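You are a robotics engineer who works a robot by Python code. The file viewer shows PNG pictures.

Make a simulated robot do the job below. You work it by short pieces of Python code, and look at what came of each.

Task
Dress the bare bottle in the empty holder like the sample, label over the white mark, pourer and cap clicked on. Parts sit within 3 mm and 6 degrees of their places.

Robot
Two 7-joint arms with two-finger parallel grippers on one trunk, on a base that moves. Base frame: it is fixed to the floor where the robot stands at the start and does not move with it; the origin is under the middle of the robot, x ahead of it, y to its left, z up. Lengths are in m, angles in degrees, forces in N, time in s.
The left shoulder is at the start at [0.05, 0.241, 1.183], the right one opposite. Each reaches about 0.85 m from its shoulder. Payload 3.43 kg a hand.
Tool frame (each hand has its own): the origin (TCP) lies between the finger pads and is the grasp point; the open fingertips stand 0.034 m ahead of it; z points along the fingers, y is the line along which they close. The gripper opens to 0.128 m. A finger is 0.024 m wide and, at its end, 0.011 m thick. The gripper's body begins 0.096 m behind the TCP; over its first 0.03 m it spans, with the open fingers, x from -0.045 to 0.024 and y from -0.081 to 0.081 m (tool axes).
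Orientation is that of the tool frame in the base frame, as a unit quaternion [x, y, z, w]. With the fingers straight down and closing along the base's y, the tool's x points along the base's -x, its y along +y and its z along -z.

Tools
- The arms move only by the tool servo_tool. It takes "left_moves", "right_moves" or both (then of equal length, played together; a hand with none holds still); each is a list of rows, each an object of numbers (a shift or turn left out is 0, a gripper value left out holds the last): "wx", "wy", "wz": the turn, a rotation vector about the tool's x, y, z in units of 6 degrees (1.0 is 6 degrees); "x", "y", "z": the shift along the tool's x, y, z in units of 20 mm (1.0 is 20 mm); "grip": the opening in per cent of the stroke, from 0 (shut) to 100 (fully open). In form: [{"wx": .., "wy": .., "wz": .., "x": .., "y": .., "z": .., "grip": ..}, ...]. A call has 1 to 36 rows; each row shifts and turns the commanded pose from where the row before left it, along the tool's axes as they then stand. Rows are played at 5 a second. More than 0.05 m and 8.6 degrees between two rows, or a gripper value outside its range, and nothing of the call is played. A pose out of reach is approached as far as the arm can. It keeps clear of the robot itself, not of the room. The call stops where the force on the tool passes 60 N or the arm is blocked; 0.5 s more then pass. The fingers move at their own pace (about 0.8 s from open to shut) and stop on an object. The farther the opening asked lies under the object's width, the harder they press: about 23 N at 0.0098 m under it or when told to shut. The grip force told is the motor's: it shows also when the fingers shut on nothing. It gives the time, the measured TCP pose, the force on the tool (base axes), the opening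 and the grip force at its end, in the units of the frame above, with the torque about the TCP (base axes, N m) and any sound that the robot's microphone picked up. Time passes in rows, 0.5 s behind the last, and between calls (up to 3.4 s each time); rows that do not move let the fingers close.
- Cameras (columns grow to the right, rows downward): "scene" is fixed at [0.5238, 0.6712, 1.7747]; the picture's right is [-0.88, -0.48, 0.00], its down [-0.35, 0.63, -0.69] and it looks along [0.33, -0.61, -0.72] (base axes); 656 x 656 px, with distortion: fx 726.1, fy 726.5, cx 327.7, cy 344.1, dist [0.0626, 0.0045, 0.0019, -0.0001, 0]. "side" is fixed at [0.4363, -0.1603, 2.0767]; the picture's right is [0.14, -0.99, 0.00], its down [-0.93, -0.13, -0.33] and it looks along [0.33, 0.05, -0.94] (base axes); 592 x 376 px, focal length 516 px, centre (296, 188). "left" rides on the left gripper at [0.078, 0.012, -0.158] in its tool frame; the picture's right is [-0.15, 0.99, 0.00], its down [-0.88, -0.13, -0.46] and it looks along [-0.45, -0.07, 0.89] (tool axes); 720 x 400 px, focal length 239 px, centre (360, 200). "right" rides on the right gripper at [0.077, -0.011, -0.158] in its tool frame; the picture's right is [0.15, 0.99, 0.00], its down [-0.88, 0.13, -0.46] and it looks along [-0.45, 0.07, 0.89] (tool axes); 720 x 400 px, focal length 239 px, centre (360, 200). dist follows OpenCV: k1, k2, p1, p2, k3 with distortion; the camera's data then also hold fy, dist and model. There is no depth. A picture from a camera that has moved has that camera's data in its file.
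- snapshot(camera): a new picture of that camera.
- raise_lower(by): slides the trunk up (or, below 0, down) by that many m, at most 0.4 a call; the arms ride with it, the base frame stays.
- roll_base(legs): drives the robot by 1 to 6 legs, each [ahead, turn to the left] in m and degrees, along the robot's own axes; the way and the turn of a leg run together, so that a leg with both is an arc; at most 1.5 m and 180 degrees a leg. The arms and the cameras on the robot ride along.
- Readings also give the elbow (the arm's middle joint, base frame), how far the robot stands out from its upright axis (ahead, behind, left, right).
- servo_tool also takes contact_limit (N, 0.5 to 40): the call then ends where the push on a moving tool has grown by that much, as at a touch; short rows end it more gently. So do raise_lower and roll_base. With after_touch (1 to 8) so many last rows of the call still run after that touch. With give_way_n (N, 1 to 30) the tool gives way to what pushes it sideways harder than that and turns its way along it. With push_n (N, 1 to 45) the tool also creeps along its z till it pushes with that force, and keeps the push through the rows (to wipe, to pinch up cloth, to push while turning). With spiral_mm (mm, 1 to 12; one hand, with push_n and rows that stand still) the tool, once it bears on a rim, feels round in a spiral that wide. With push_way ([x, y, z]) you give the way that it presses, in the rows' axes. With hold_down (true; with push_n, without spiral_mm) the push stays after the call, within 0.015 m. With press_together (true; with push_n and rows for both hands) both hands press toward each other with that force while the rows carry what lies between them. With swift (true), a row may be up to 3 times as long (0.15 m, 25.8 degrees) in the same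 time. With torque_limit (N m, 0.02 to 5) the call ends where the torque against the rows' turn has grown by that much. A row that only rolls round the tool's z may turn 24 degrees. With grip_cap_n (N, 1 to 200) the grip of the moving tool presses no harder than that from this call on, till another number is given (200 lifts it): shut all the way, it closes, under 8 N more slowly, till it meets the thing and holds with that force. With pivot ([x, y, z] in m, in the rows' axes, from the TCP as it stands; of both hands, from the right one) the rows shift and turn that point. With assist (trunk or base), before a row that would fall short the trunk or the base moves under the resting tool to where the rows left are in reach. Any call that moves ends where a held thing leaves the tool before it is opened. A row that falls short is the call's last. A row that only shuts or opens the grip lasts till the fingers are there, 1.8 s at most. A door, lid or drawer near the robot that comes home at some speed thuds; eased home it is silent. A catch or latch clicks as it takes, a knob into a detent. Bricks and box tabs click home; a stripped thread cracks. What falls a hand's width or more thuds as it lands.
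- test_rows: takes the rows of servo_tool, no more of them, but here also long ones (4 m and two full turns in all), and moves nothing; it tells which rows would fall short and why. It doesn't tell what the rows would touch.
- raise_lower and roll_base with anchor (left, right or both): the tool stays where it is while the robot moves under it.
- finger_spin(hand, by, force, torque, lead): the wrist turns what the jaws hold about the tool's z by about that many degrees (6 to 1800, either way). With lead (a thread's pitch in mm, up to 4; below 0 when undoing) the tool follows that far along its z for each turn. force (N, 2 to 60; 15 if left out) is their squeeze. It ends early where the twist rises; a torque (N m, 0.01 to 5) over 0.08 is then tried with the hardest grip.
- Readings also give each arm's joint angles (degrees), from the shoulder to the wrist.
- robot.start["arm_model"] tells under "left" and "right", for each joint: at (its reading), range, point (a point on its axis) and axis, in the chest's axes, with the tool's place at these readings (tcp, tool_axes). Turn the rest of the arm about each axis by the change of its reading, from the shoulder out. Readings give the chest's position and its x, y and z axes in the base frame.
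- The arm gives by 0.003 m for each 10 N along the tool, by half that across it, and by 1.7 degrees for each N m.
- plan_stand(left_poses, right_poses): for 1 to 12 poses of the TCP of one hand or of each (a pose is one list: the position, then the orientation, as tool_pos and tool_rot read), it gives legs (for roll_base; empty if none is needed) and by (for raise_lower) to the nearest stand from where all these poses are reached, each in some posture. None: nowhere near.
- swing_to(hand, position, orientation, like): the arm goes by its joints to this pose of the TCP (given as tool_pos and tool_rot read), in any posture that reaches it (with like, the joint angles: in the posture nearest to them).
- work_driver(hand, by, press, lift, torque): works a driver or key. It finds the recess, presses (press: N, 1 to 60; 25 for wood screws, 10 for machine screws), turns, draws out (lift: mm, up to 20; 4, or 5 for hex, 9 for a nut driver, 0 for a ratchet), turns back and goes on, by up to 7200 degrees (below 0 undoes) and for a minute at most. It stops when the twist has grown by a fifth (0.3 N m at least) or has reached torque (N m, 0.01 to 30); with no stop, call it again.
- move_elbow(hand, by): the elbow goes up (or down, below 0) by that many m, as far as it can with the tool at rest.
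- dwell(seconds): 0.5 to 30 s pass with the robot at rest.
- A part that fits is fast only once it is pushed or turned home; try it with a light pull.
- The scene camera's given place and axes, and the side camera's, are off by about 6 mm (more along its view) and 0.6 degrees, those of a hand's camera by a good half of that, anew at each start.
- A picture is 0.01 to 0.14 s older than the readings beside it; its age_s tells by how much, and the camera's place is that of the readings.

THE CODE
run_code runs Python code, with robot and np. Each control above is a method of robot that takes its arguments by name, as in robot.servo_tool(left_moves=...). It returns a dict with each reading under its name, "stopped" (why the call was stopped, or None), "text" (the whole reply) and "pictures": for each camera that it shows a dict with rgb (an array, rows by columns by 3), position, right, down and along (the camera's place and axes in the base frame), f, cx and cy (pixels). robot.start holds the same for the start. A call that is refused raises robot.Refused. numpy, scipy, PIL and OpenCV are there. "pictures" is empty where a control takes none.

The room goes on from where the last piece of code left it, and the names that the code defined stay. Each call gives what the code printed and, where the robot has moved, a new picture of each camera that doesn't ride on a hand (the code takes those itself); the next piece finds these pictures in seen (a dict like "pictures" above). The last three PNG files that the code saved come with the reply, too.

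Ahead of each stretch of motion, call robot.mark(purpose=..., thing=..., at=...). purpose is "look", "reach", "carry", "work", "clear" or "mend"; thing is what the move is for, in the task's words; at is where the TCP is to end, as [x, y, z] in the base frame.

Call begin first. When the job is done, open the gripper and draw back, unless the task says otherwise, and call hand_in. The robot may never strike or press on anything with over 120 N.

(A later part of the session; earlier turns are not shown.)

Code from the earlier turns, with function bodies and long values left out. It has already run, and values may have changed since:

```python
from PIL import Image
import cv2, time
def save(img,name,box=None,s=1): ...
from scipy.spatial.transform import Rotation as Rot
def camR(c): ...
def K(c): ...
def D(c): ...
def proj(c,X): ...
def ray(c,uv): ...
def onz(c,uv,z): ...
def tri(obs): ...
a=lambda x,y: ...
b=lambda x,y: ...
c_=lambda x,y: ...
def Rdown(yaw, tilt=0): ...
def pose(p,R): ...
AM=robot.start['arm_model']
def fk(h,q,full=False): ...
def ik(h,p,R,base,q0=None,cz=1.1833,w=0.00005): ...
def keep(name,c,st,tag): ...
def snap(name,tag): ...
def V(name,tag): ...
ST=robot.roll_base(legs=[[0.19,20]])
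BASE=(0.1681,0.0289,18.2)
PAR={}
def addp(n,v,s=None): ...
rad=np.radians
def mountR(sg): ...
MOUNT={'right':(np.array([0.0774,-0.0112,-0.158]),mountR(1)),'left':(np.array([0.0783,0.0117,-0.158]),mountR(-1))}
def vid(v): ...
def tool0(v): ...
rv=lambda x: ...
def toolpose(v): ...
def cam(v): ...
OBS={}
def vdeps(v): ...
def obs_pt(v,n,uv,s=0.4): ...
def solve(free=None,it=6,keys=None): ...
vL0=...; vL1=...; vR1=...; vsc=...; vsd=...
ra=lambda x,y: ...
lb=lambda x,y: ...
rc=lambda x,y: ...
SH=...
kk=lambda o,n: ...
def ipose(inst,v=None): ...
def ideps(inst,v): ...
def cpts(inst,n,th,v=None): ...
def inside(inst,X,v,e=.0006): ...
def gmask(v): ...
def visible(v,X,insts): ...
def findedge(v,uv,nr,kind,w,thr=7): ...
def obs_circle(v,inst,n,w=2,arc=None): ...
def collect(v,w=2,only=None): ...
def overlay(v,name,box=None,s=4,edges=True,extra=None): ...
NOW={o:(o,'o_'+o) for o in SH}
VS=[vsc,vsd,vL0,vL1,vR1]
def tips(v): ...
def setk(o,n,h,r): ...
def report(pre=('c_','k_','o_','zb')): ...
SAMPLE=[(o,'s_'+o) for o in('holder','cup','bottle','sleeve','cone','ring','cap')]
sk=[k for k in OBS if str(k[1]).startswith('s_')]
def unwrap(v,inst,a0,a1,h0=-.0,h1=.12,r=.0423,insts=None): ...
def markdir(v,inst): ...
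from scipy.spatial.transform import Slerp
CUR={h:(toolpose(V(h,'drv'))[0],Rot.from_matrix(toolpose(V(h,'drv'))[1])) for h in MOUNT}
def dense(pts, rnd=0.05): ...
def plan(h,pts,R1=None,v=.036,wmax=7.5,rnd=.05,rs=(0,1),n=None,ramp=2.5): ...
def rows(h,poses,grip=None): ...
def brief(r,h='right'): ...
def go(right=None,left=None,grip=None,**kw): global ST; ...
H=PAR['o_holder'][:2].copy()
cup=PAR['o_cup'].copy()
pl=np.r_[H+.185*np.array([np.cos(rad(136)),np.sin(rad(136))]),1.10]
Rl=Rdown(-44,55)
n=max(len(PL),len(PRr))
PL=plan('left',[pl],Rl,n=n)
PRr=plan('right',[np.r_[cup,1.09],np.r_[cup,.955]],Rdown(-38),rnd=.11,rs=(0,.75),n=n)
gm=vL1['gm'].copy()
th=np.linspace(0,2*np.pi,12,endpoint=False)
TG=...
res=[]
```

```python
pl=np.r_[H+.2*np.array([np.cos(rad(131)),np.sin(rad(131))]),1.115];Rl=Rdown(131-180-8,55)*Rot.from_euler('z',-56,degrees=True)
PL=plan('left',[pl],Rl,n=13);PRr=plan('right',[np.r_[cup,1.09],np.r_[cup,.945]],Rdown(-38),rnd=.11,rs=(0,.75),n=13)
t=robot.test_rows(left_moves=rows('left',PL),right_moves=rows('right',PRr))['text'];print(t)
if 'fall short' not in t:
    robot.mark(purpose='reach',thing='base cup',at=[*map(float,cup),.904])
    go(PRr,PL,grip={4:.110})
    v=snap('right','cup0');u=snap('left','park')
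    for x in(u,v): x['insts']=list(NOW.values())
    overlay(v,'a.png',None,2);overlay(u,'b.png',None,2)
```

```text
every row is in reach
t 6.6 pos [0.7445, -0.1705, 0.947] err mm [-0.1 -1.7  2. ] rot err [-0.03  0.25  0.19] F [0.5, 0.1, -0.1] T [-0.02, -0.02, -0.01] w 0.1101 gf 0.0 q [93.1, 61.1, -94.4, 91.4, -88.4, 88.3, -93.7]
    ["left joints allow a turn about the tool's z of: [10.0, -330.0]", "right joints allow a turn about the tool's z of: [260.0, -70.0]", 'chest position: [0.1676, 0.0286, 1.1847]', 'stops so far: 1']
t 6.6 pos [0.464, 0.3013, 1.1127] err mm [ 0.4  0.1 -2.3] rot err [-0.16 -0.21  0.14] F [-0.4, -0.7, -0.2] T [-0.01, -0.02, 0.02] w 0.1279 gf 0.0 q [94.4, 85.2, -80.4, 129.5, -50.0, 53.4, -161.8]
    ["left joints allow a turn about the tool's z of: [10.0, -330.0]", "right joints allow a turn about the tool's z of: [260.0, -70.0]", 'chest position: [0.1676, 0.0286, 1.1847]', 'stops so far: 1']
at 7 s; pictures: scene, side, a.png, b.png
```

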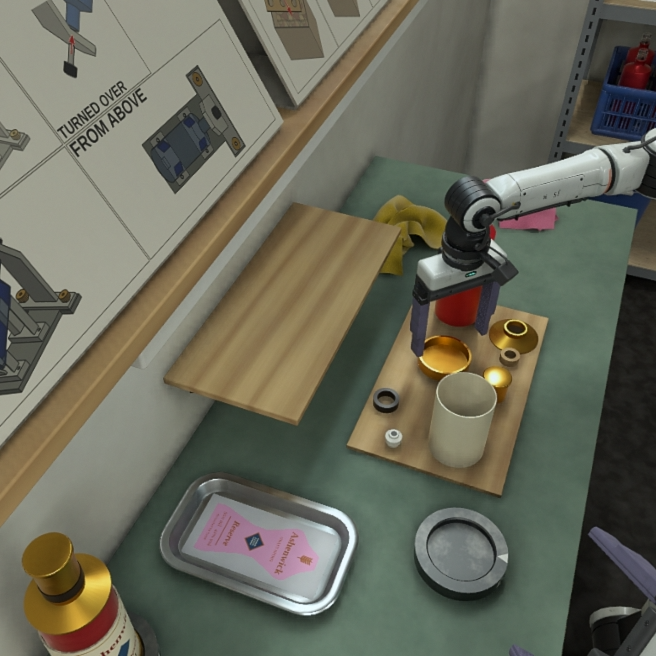

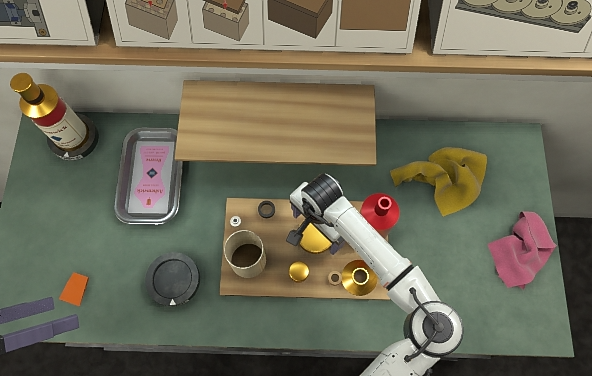

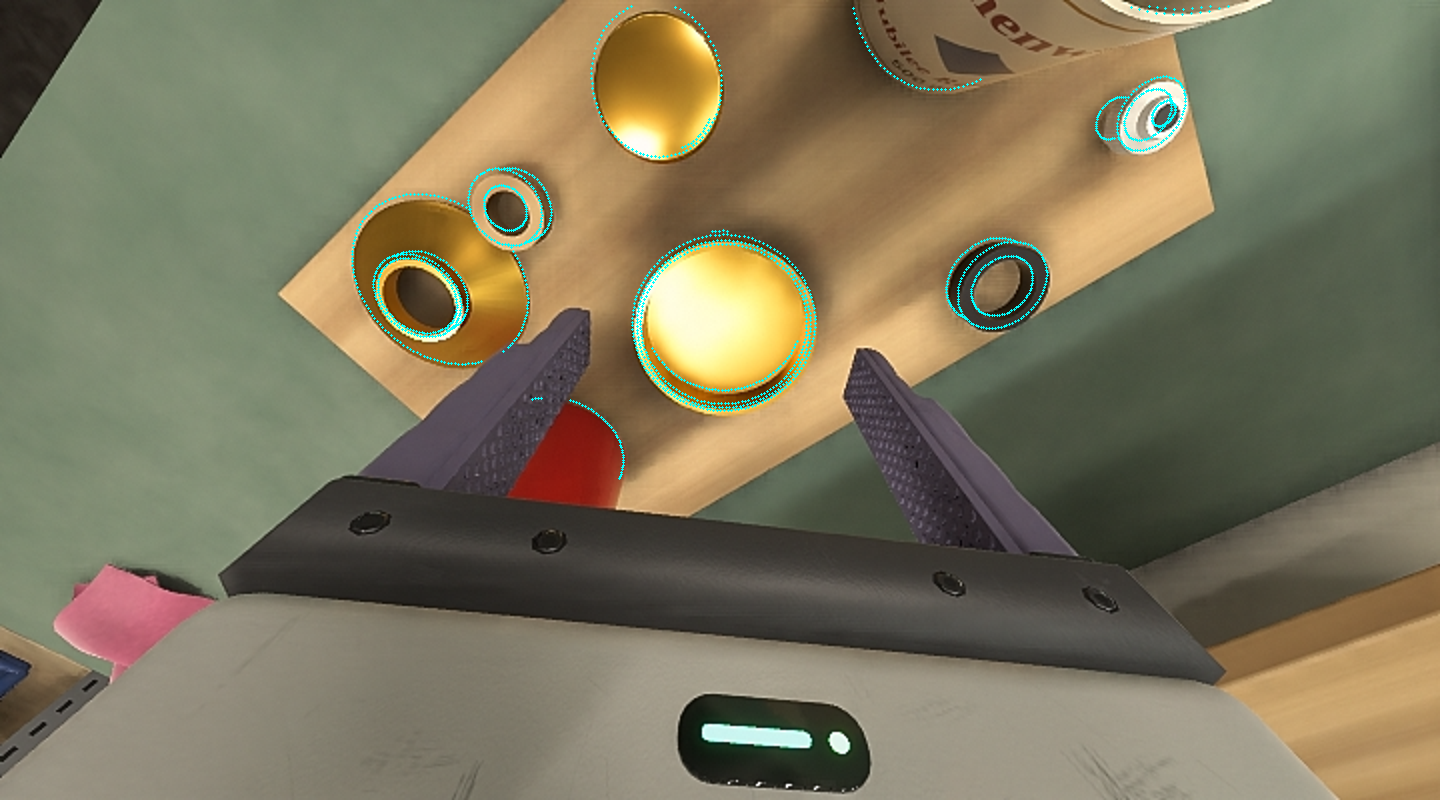

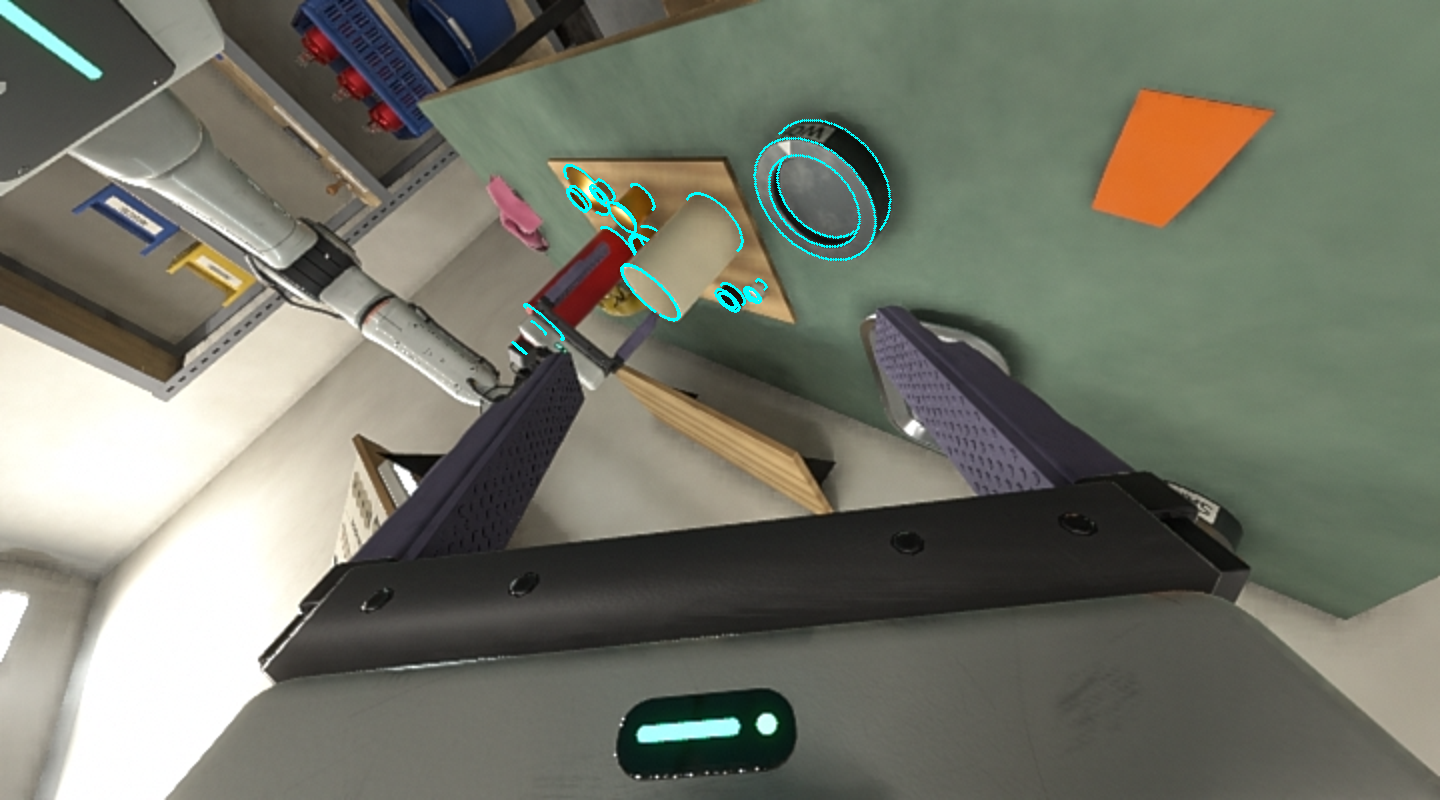

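```python
vc0,vpk=v,u
vpk['skip']=[(o,n) for o in('bottle','cup','cork','cone','cap') for n in SH[o]]
obs_pt(vc0,'p_bd_nr',(277/2,294/2),.6);obs_pt(vc0,'p_bd_fl',(1215/2,210/2),.6)
VS+=[vc0,vpk]
collect(vc0,3.5);collect(vpk,2);solve(it=4)
for w in(1.5,1.2):
    for x in VS: collect(x,w)
    S=solve(it=4)
report(('c_','o_','zb','tip','k_','v_'))
print('tool',toolpose(vc0)[0],'cmd',CUR['right'][0],np.degrees((Rot.from_matrix(toolpose(vc0)[1])*CUR['right'][1].inv()).as_rotvec()))
s_=keep('scene',seen['scene'],ST,'cup0');s_['insts']=[NOW['cup']]
overlay(s_,'a.png',(400,280,520,390),8,extra=tips(vc0));overlay(vc0,'b.png',(160,0,620,250),3.6);save(vc0['rgb'],'c.png',(160,0,620,250),3.6)
```

```text
c_scene [  2.3  -7.   -0.2   0.7   1.2 -10.7] [1.  0.9 1.2 0.7 0.6 1. ]
c_side [-1.4 -5.5  5.5  0.9 -2.6 -3.2] [1.3 1.3 1.4 1.  1.  1.1]
c_left [-0.5 -2.9 -0.7 -2.8 -4.  -0.7] [0.4 0.3 0.7 1.  1.  1.1]
c_right [-3.9 -2.1  1.8 -6.6  7.4 -1.1] [0.4 0.3 0.7 1.  1.  1.2]
v_left_start [ 0.   0.   0.1  0.4  0.1 -0.1] [0.4 0.4 0.4 0.9 1.  0.9]
v_right_drv [ 1.6  0.4  0.4  0.5 -1.1  0.5] [0.3 0.3 0.3 0.9 1.  0.8]
v_left_drv [-0.2 -0.2 -0.2  0.7 -0.  -0.1] [0.4 0.4 0.4 0.9 0.9 0.8]
v_right_start [-0.1 -0.   0.1 -0.   0.  -0.3] [0.5 0.5 0.5 1.1 1.2 1.1]
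zb [859.4] [0.7]
k_holder_bot [-0.  61.6] [0.  0.1]
k_holder_top [24.3 62. ] [0.3 0.1]
k_holder_in [23.6 46.8] [0.3 0.1]
k_holder_floor [12.6 44.8] [0.3 0.1]
k_cup_bot [-0.  43.3] [0.  0.2]
k_cup_floor [ 1.6 41.5] [0.4 0.2]
k_bottle_bot [ 0.  39.3] [0.  0.1]
k_bottle_sh [183.4  39.9] [0.3 0.1]
k_bottle_n0 [196.   14.2] [0.3 0.1]
k_bottle_top [240.5  13.1] [0.3 0.1]
k_bottle_in [240.7   9.3] [0.3 0.1]
k_cone_bot [ 0. 43.] [0.  0.1]
k_cone_mid [21.4 17.6] [0.2 0.1]
k_ring_bot [-0. 21.] [0.  0.1]
k_ring_top [12.9 21. ] [0.2 0.1]
k_ring_in [13.  14.6] [0.2 0.1]
k_cork_bot [-0.  16.3] [0.  0.1]
k_cork_top [12.5 16.1] [0.2 0. ]
k_cork_in [12.6  9.6] [0.2 0.1]
k_cap_bot [ 0.  20.5] [0.  0.1]
k_cap_top [42.5 22.1] [0.2 0. ]
k_sleeve_bot [-0.  42.6] [0.  0.1]
k_sleeve_mid [119.8  41.5] [0.2 0.1]
k_pourer_bot [0.  8.3] [0.  0.1]
k_pourer_top [19.4 12.9] [0.2 0. ]
k_pourer_in [25.7  4.7] [0.2 0.1]
o_cup [ 745.2 -168.2] [0.5 0.4]
o_bottle [ 771.6 -297.3] [0.6 0.5]
o_cone [ 660.8 -285.3] [0.5 0.5]
o_ring [795.1 -41.7] [0.5 0.4]
o_cork [ 650.2 -227.8] [0.5 0.4]
o_cap [ 648.  -142.5] [0.4 0.4]
o_sleeve [665.4 -17.8] [0.4 0.3]
o_pourer [751.5  26.7] [0.5 0.3]
o_holder [595.6 150.3 850. ] [0.4 0.3 0.7]
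tip [11.9 64.7 33.3] [0.1 0.3 0.7]
k_cup_mid [21.3 42.3] [0.2 0.1]
v_right_cup0 [-0.7  0.  -0.8  0.9  1.  -0.6] [0.4 0.4 0.4 0.9 0.9 0.8]
v_left_park [-0.7 -0.1  0.3 -0.9  0.  -0.5] [0.4 0.4 0.4 1.  1.  0.9]
tool [ 0.7432 -0.1698  0.946 ] cmd [ 0.7446 -0.1688  0.945 ] [0.1025 0.2532 0.1815]
at 7 s; pictures: a.png, b.png, c.png
```

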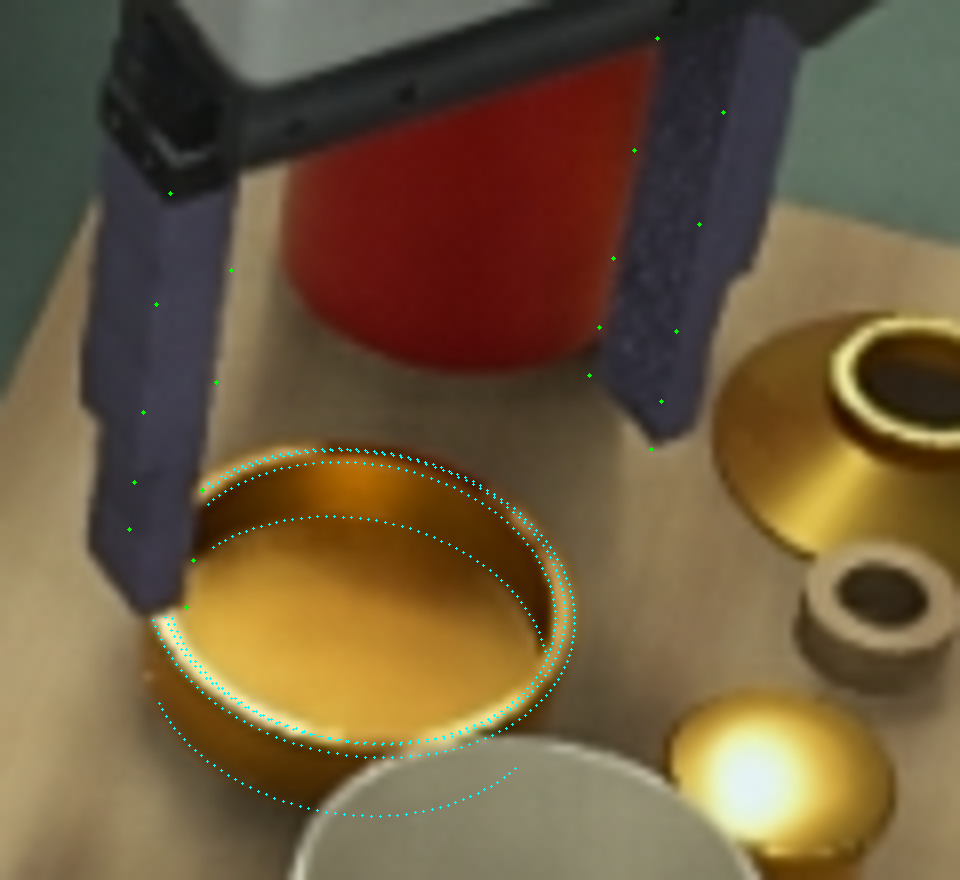

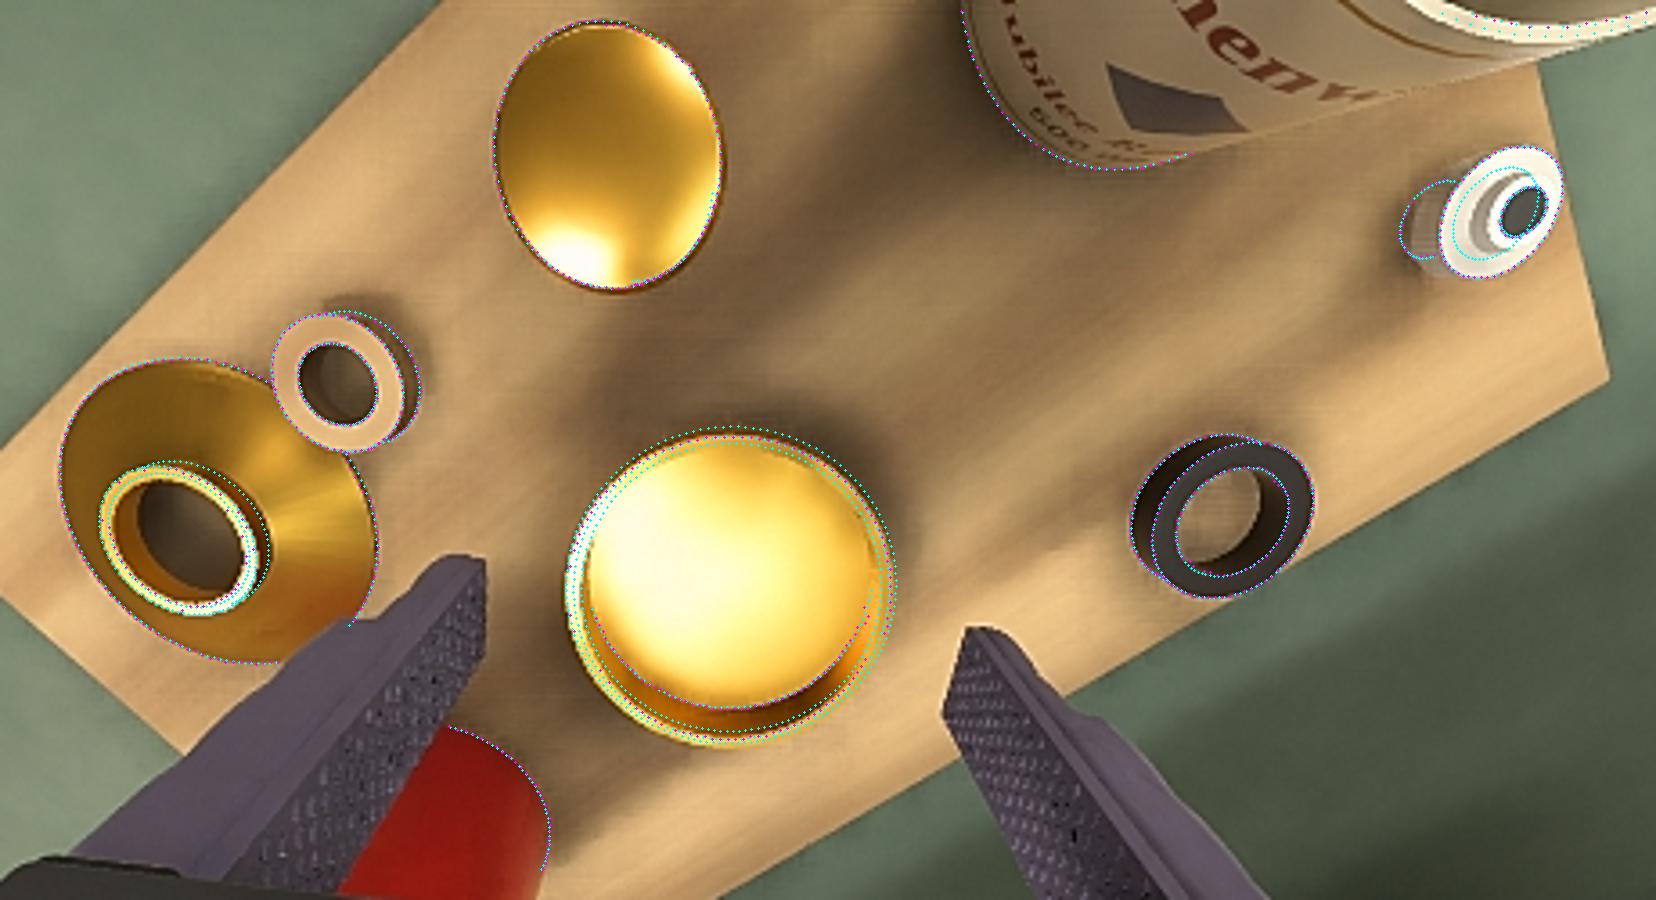

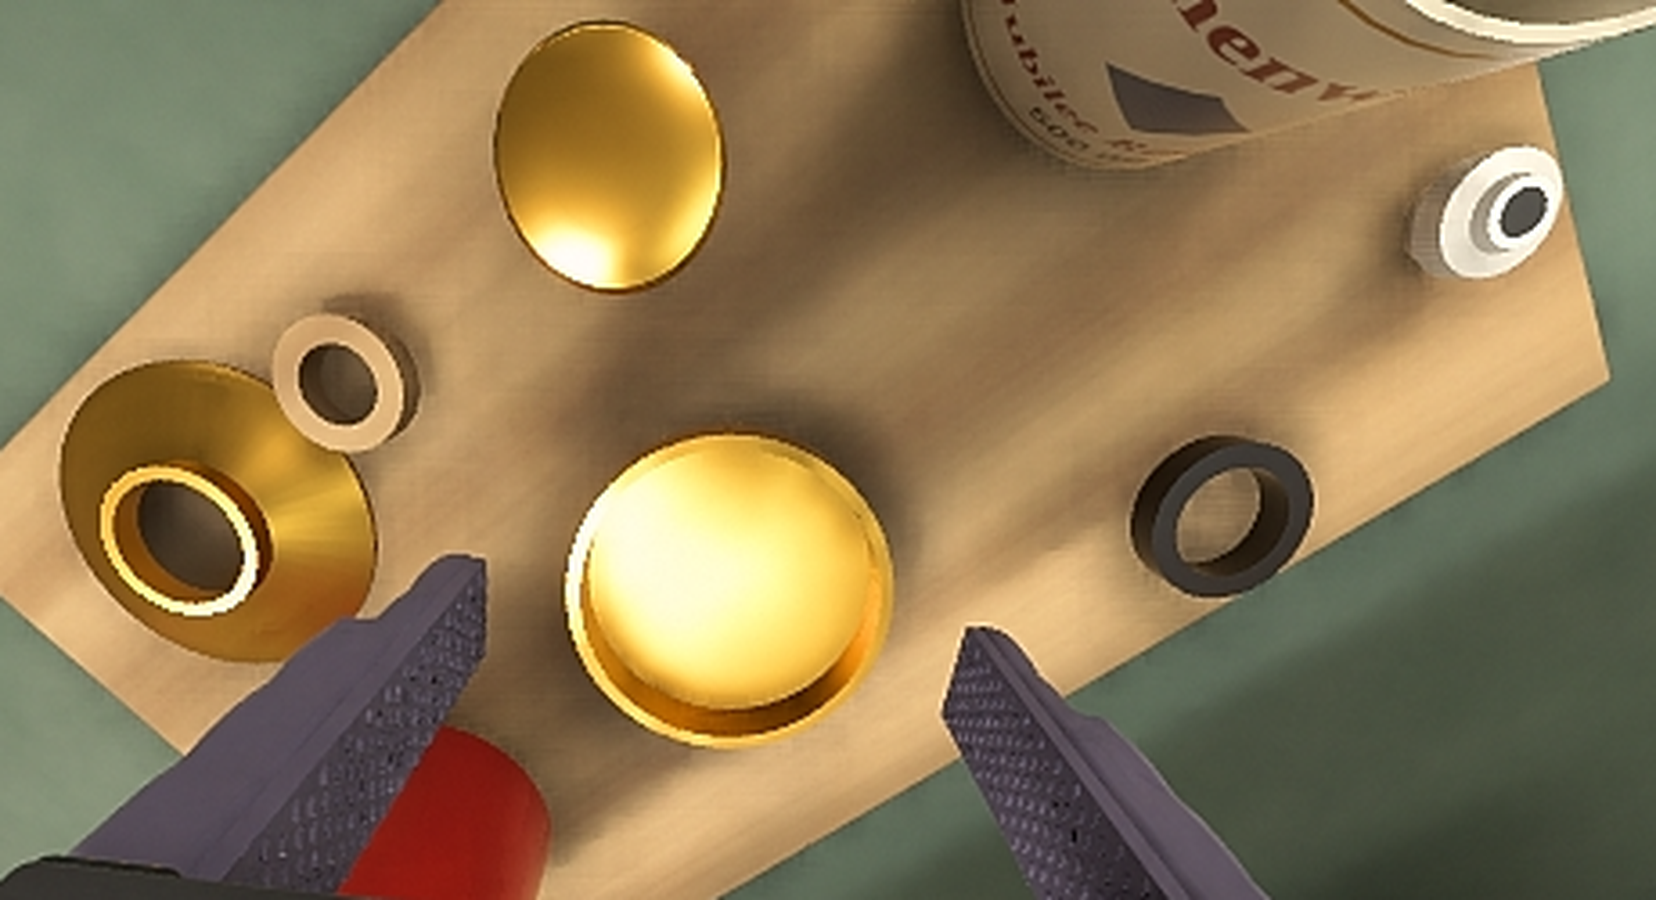

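```python
setk('cup','top',.0205,.0445);setk('cup','in',.0205,.0405)
def sync(v): p,R=toolpose(v);CUR['right']=(p.copy(),Rot.from_matrix(R))
sync(vc0)
robot.mark(purpose='reach',thing='base cup',at=[*map(float,PAR['o_cup']),.905])
ps=plan('right',[np.r_[PAR['o_cup'],.905]],Rdown(-38),v=.02);ps+=[ps[-1]]*2
go(ps,grip={-1:0})
v=snap('right','cup1');v['insts']=list(NOW.values());overlay(v,'a.png',(160,0,620,250),3.6)
```

```text
t 8.9 pos [0.7461, -0.1687, 0.9056] err mm [ 0.9 -0.5  0.6] rot err [-0.04 -0.47 -0.28] F [0.0, -0.2, 0.0] T [-0.04, 0.03, -0.02] w 0.0868 gf 22.5 q [88.6, 60.6, -95.7, 91.0, -91.3, 82.9, -92.9]
    ['left_mean force: [0.22, -0.04, 0.05]', 'right_mean force: [0.0, -0.29, -0.04]', "right joints allow a turn about the tool's z of: [260.0, -70.0]", 'chest position: [0.1677, 0.0286, 1.1846]', 'stops so far: 1']
at 9 s; pictures: scene, side, a.png
```

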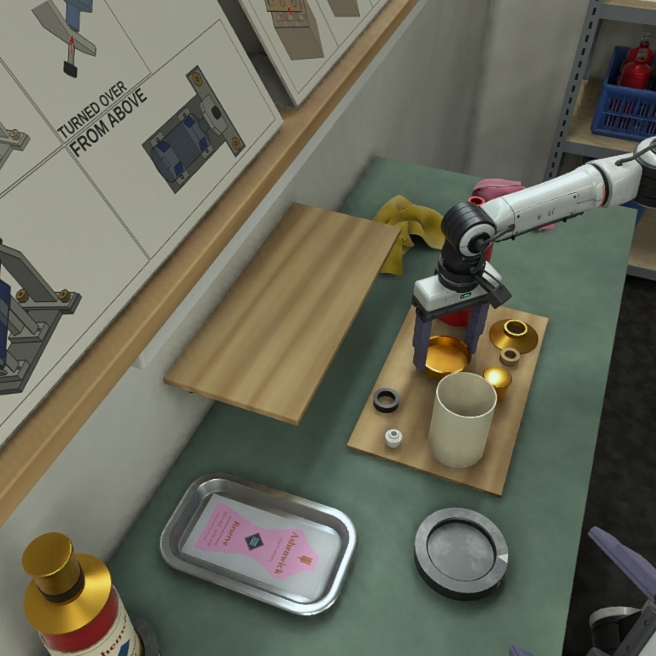

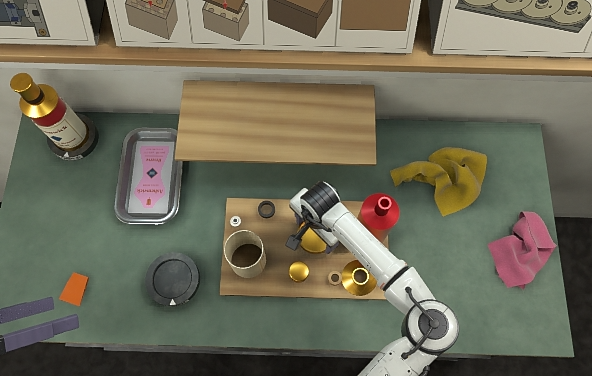

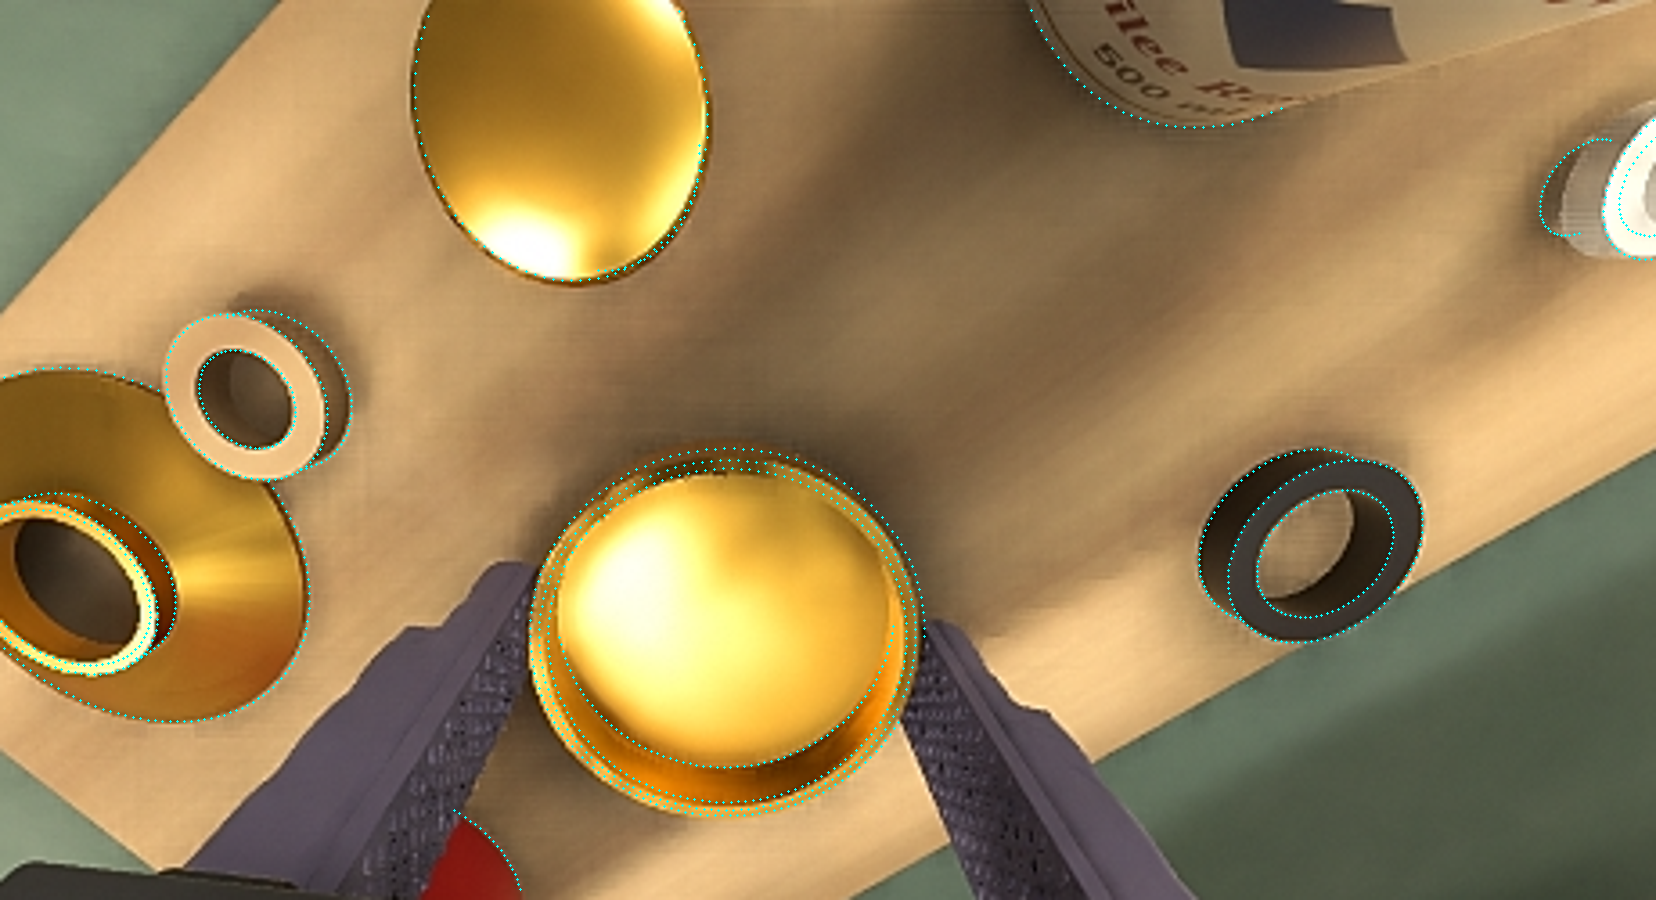

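```python
def localize(v,ws=(2.5,1.5,1.2),free=(),only=None):
    global S
    for w in ws:
        collect(v,w,only);S=solve(free=[vid(v),*free],it=4)
    if v['name']=='right':
        p,R=toolpose(v);print('tool',p,'-cur',((p-CUR['right'][0])*1e3).round(1),np.degrees((Rot.from_matrix(R)*CUR['right'][1].inv()).as_rotvec()).round(2),'sd',(S[vid(v)]*1e3).round(1),'corr',(PAR[vid(v)]*1e3).round(1))
    for n in free: print(n,(PAR[n]*1e3).round(1),(S.get(n,np.zeros(1))*1e3).round(1))
def take(o,v,s=(.002,.0005,.0005,.004,.004)):
    # the part, still standing on the board, now rides in the hand
    tp,tR=toolpose(v);p,_=ipose(NOW[o]);d=tR.T@(p-tp);print('where it stood, in the tool',(d*1e3).round(1));d[1]=0;z=tR.T@[0,0,-1.]
    addp('t_'+o,np.r_[d,-z[1],z[0]],s);NOW[o]=(o,'t_'+o);v['insts']=list(NOW.values())
vc1=v;others=lambda o:[k for k in SH if k!=o]
localize(vc1,only=others('cup'));take('cup',vc1);localize(vc1,(1.5,1.2),['t_cup']);VS.append(vc1)
sync(vc1);H=PAR['o_holder'][:2].copy()
def tcp_for(o,bottom,R): return np.array(bottom)-R.apply(PAR[NOW[o][1]][:3])
R=Rdown(-15);tgt=tcp_for('cup',[*H,.882],R);p0=CUR['right'][0]
ps=plan('right',[[p0[0]-.004,p0[1]+.008,1.065],[*tgt[:2],1.065],tgt],R,rnd=.085,rs=(.2,.8))
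sl=PAR['o_sleeve'];print([(round(np.linalg.norm(p[:2]-sl),3),round(p[2]-.046,3)) for p,_ in ps])
t=robot.test_rows(right_moves=rows('right',ps))['text'];print(t)
if 'fall short' not in t:
    robot.mark(purpose='carry',thing='base cup',at=[*map(float,tgt[:2]),.908])
    go(ps)
    v=snap('right','cup2');u=snap('left','cup2');u['hand']=v
    for x in(u,v): x['insts']=list(NOW.values())
    overlay(v,'a.png',(160,0,620,250),3.6);overlay(u,'b.png',(300,40,480,220),5)
```

```text
tool [ 0.7453 -0.1688  0.9046] -cur [ 0.2 -0.5 -0.4] [-0.06 -0.44 -0.27] sd [0.  0.  0.  0.3 0.6 0.1] corr [ 0.4  0.2 -0.4  0.7  0.4 -1. ]
where it stood, in the tool [ 0.8  0.1 45.2]
tool [ 0.7453 -0.1688  0.9046] -cur [ 0.2 -0.5 -0.4] [-0.06 -0.44 -0.27] sd [0.  0.  0.  0.3 0.6 0.1] corr [ 0.4  0.2 -0.5  0.7  0.4 -1. ]
t_cup [ 1.2 -0.  45.1  2.5  1.5] [0.1 0.1 0.2 2.8 3.1]
[(np.float64(0.17), np.float64(0.873)), (np.float64(0.168), np.float64(0.901)), (np.float64(0.166), np.float64(0.936)), (np.float64(0.159), np.float64(0.971)), (np.float64(0.14), np.float64(1.0)), (np.float64(0.109), np.float64(1.015)), (np.float64(0.074), np.float64(1.019)), (np.float64(0.039), np.float64(1.019)), (np.float64(0.009), np.float64(1.019)), (np.float64(0.034), np.float64(1.019)), (np.float64(0.068), np.float64(1.019)), (np.float64(0.104), np.float64(1.019)), (np.float64(0.138), np.float64(1.012)), (np.float64(0.166), np.float64(0.991)), (np.float64(0.179), np.float64(0.959)), (np.float64(0.181), np.float64(0.924)), (np.float64(0.181), np.float64(0.895)), (np.float64(0.181), np.float64(0.881))]
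every row is in reach
t 13.0 pos [0.5975, 0.1497, 0.9273] err mm [ 0.8 -0.3  0.2] rot err [-0.21  0.14 -0.06] F [-0.1, 0.5, -0.8] T [0.01, -0.02, -0.01] w 0.0868 gf 23.0 q [91.8, 15.2, -95.8, 90.9, -88.0, 84.8, -71.2]
    ["right joints allow a turn about the tool's z of: [240.0, -100.0]", 'chest position: [0.1678, 0.0286, 1.1844]', 'stops so far: 1']
at 13 s; pictures: scene, side, a.png, b.png
```

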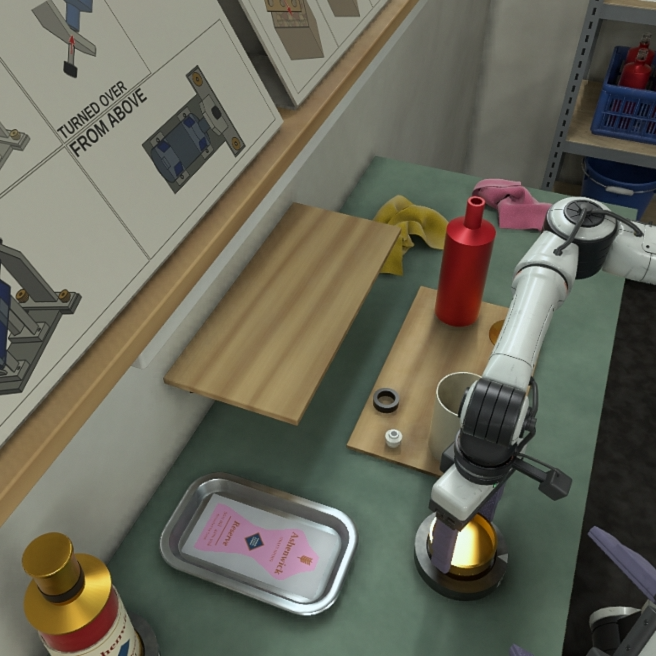

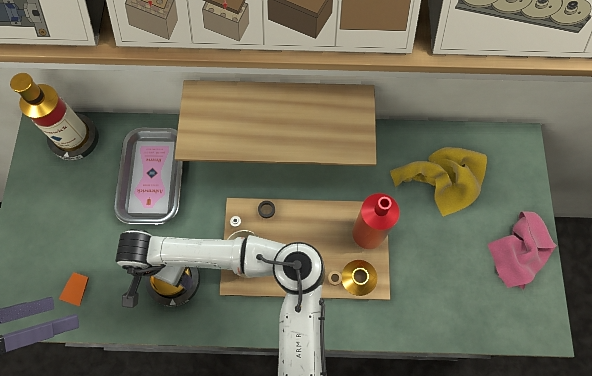

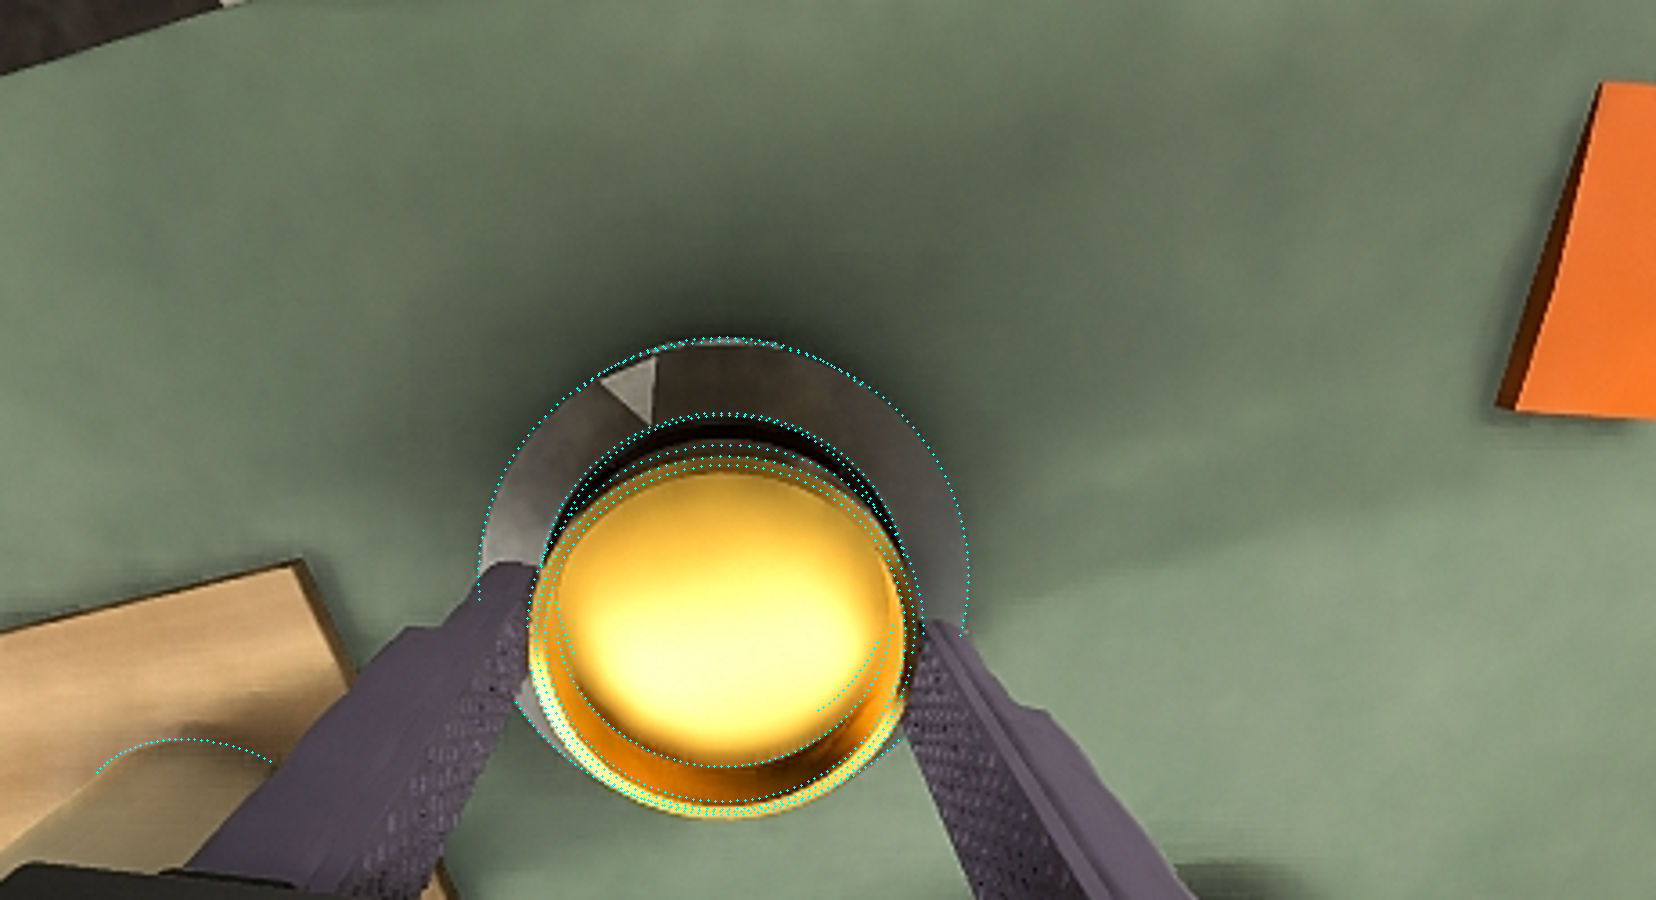

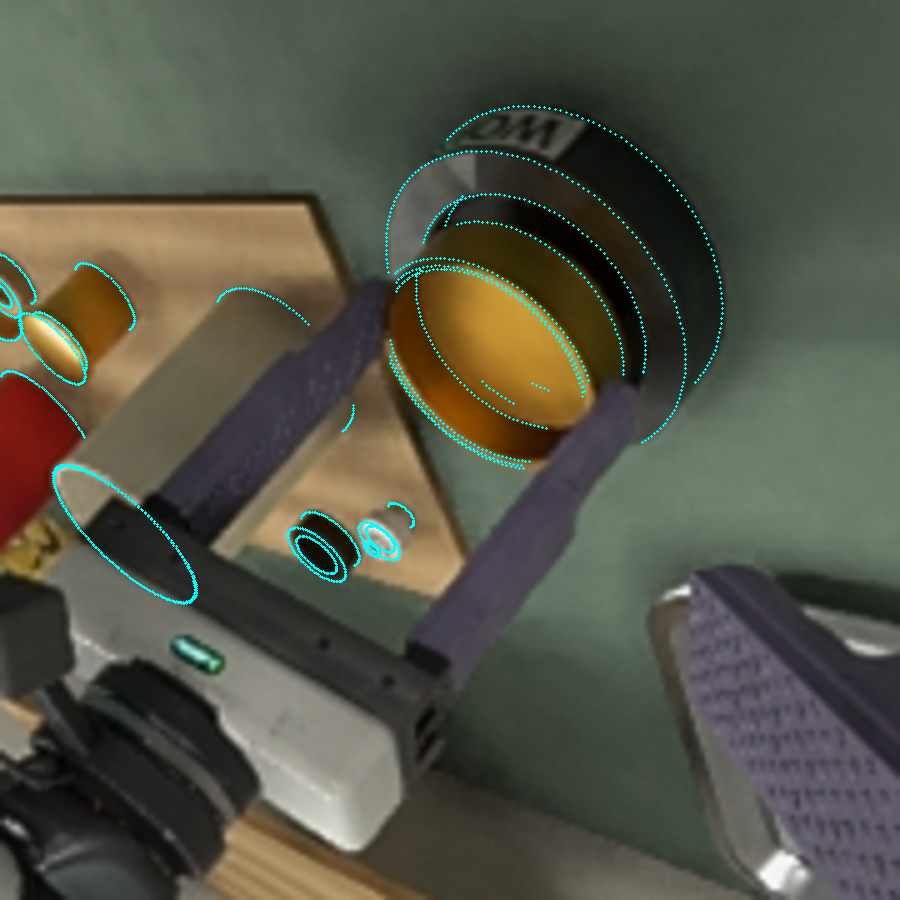

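```python
obs_pt(v,'p_bd_nl',(160+297/3.6,563/3.6),.5)
localize(v,(1.5,1.2),only=['holder','sleeve']);vc2=v
print('cup bottom',ipose(NOW['cup'],v)[0],'holder',H,'mark',markdir(v,NOW['holder']))
sync(v);tgt=tcp_for('cup',[*H,.8595],R)
go(plan('right',[[*tgt[:2],CUR['right'][0][2]-.005],tgt],R,v=.005,rnd=.002,rs=(0,.3),ramp=1.5),contact_limit=4)
v=snap('right','cup3');v['insts']=list(NOW.values());localize(v,(1.5,1.2),only=['holder','sleeve']);print('cup bottom',ipose(NOW['cup'],v)[0]);overlay(v,'a.png',(160,0,620,250),3.6)
```

```text
tool [0.5965 0.1502 0.9278] -cur [-0.2  0.2  0.7] [-0.24  0.31  0.08] sd [0.1 0.1 0.1 0.9 0.9 0.6] corr [-0.5 -0.1  0.3 -0.2  1.8  1.8]
cup bottom [0.5951 0.1503 0.8827] holder [0.5956 0.1503] mark 194.7
t 14.4 pos [0.5979, 0.1497, 0.9164] err mm [ 1.2 -0.3 11.8] rot err [-0.13 -0.1  -0.06] F [0.8, 0.4, -0.2] T [-0.02, 0.01, 0.01] w 0.0867 gf 22.1 q [90.9, 15.2, -96.5, 91.2, -89.4, 83.7, -70.8]
    ["right joints allow a turn about the tool's z of: [240.0, -100.0]", 'chest position: [0.1677, 0.0286, 1.1843]', 'stops so far: 1', "stopped in row 5 (right hand): the force on the tool changed by as much as was asked; the commanded pose now lies on the row's line, as far along as the tool got"]
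tool [0.5967 0.1501 0.9173] -cur [-1.2  0.4  0.9] [0.04 0.08 0.06] sd [0.1 0.1 0.1 0.8 0.9 0.6] corr [-0.3  0.6  1.3 -0.3  1.2  0.6]
cup bottom [0.5956 0.1503 0.8722]
at 14 s; pictures: scene, side, a.png
```

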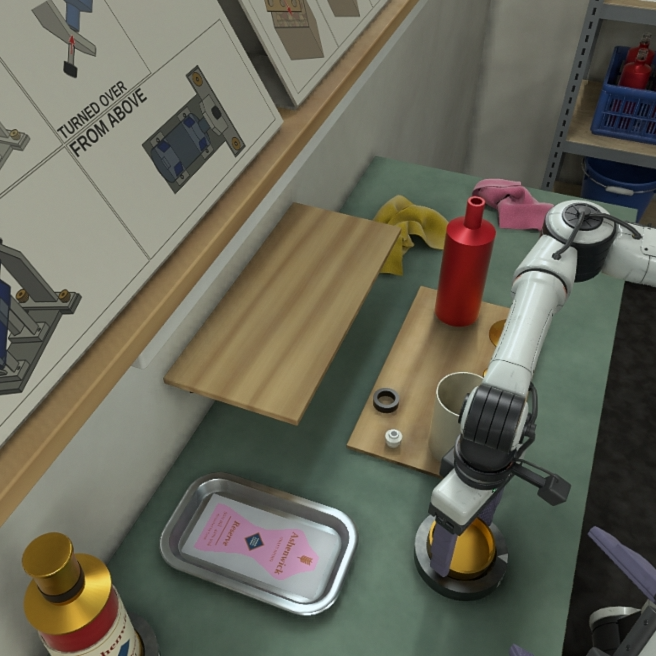

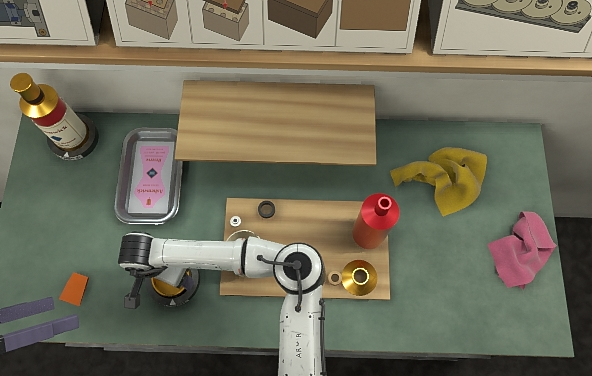

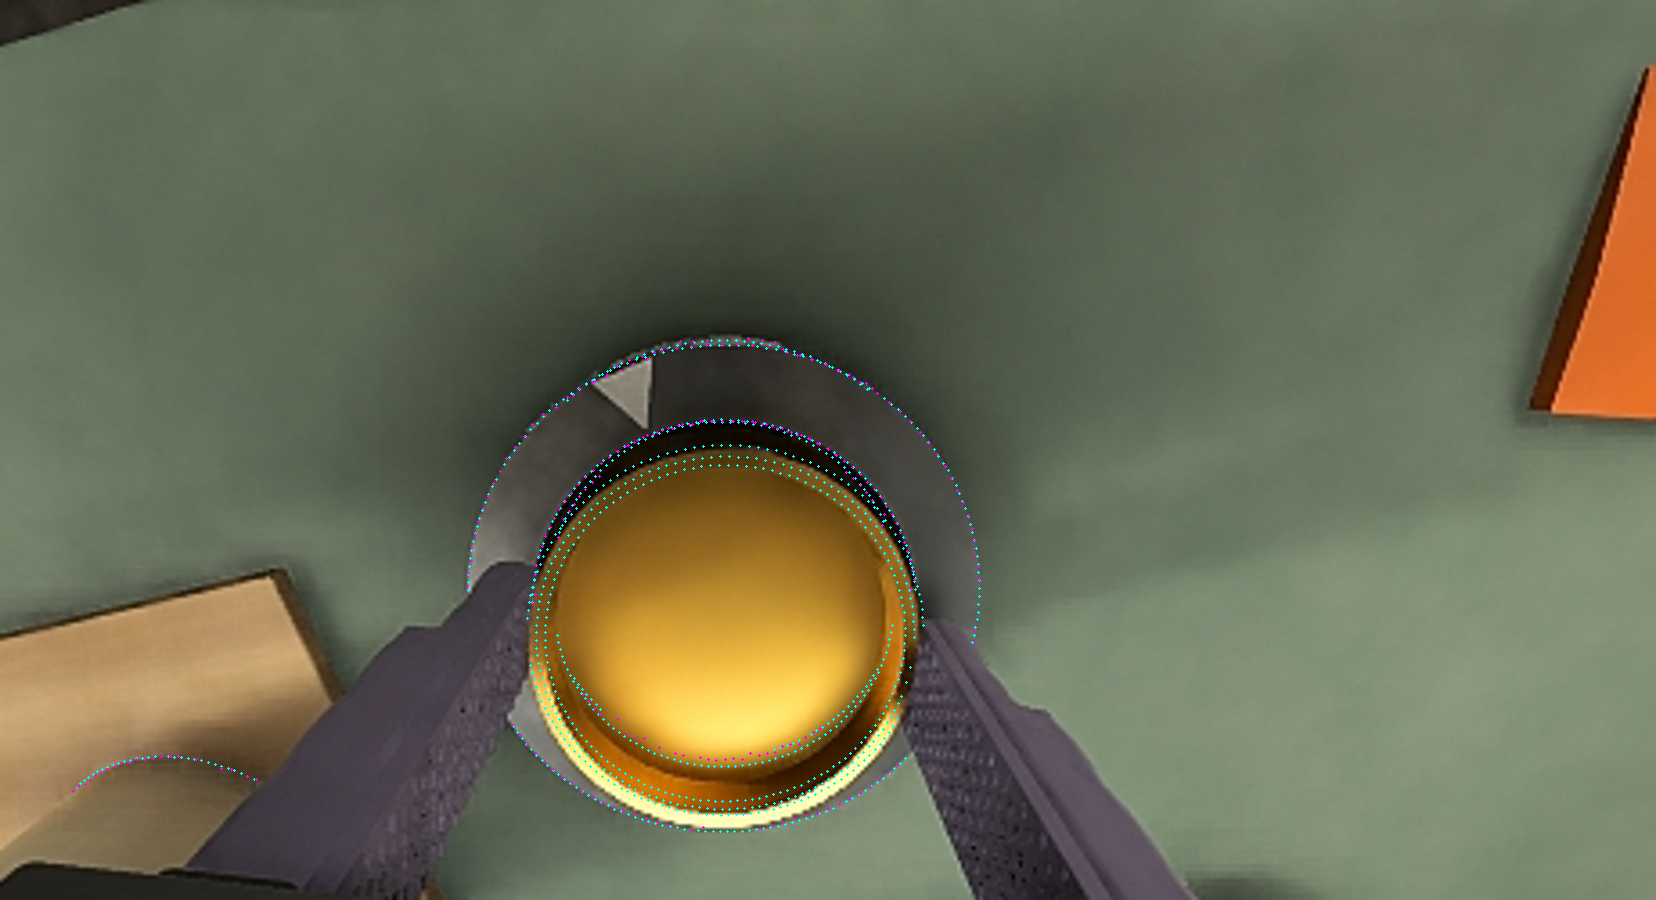

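```python
vc3=v
def snapL(tag,hand=None):
    u=snap('left',tag);p,R=toolpose(vpk);u['t0']=(p.copy(),R.copy());addp(vid(u),np.zeros(6),[.0003]*3+[.0003]*3);u['insts']=list(NOW.values())
    if hand is not None: u['hand']=hand
    return u
def snapF(name,tag,hand=None):
    u=snap(name,tag);u['insts']=list(NOW.values())
    if hand is not None: u['hand']=hand
    return u
u3=snapL('cup3',v);s3=snapF('scene','cup3',v)
def crop(v,box,s): return np.array(Image.fromarray(v['rgb']).crop(box).resize((int((box[2]-box[0])*s),int((box[3]-box[1])*s)),Image.BICUBIC))
def gam(im,g=.6): return (255*(im/255.)**g).astype(np.uint8)
bx=(280,85,440,245)
Image.fromarray(np.vstack([np.hstack([gam(crop(vc0,bx,4.5)),gam(crop(vc1,bx,4.5))]),np.hstack([gam(crop(vc2,bx,4.5)),gam(crop(vc3,bx,4.5))])])).save('a.png')
bx=(365,50,455,140);Image.fromarray(np.hstack([gam(crop(u3,bx,9)),gam(overlay(u3,None,bx,9))])).save('b.png')
bx=(410,505,515,605);Image.fromarray(np.hstack([gam(crop(s3,bx,8)),gam(overlay(s3,None,bx,8))])).save('c.png')
```

```text
at 14 s; pictures: a.png, b.png, c.png
```

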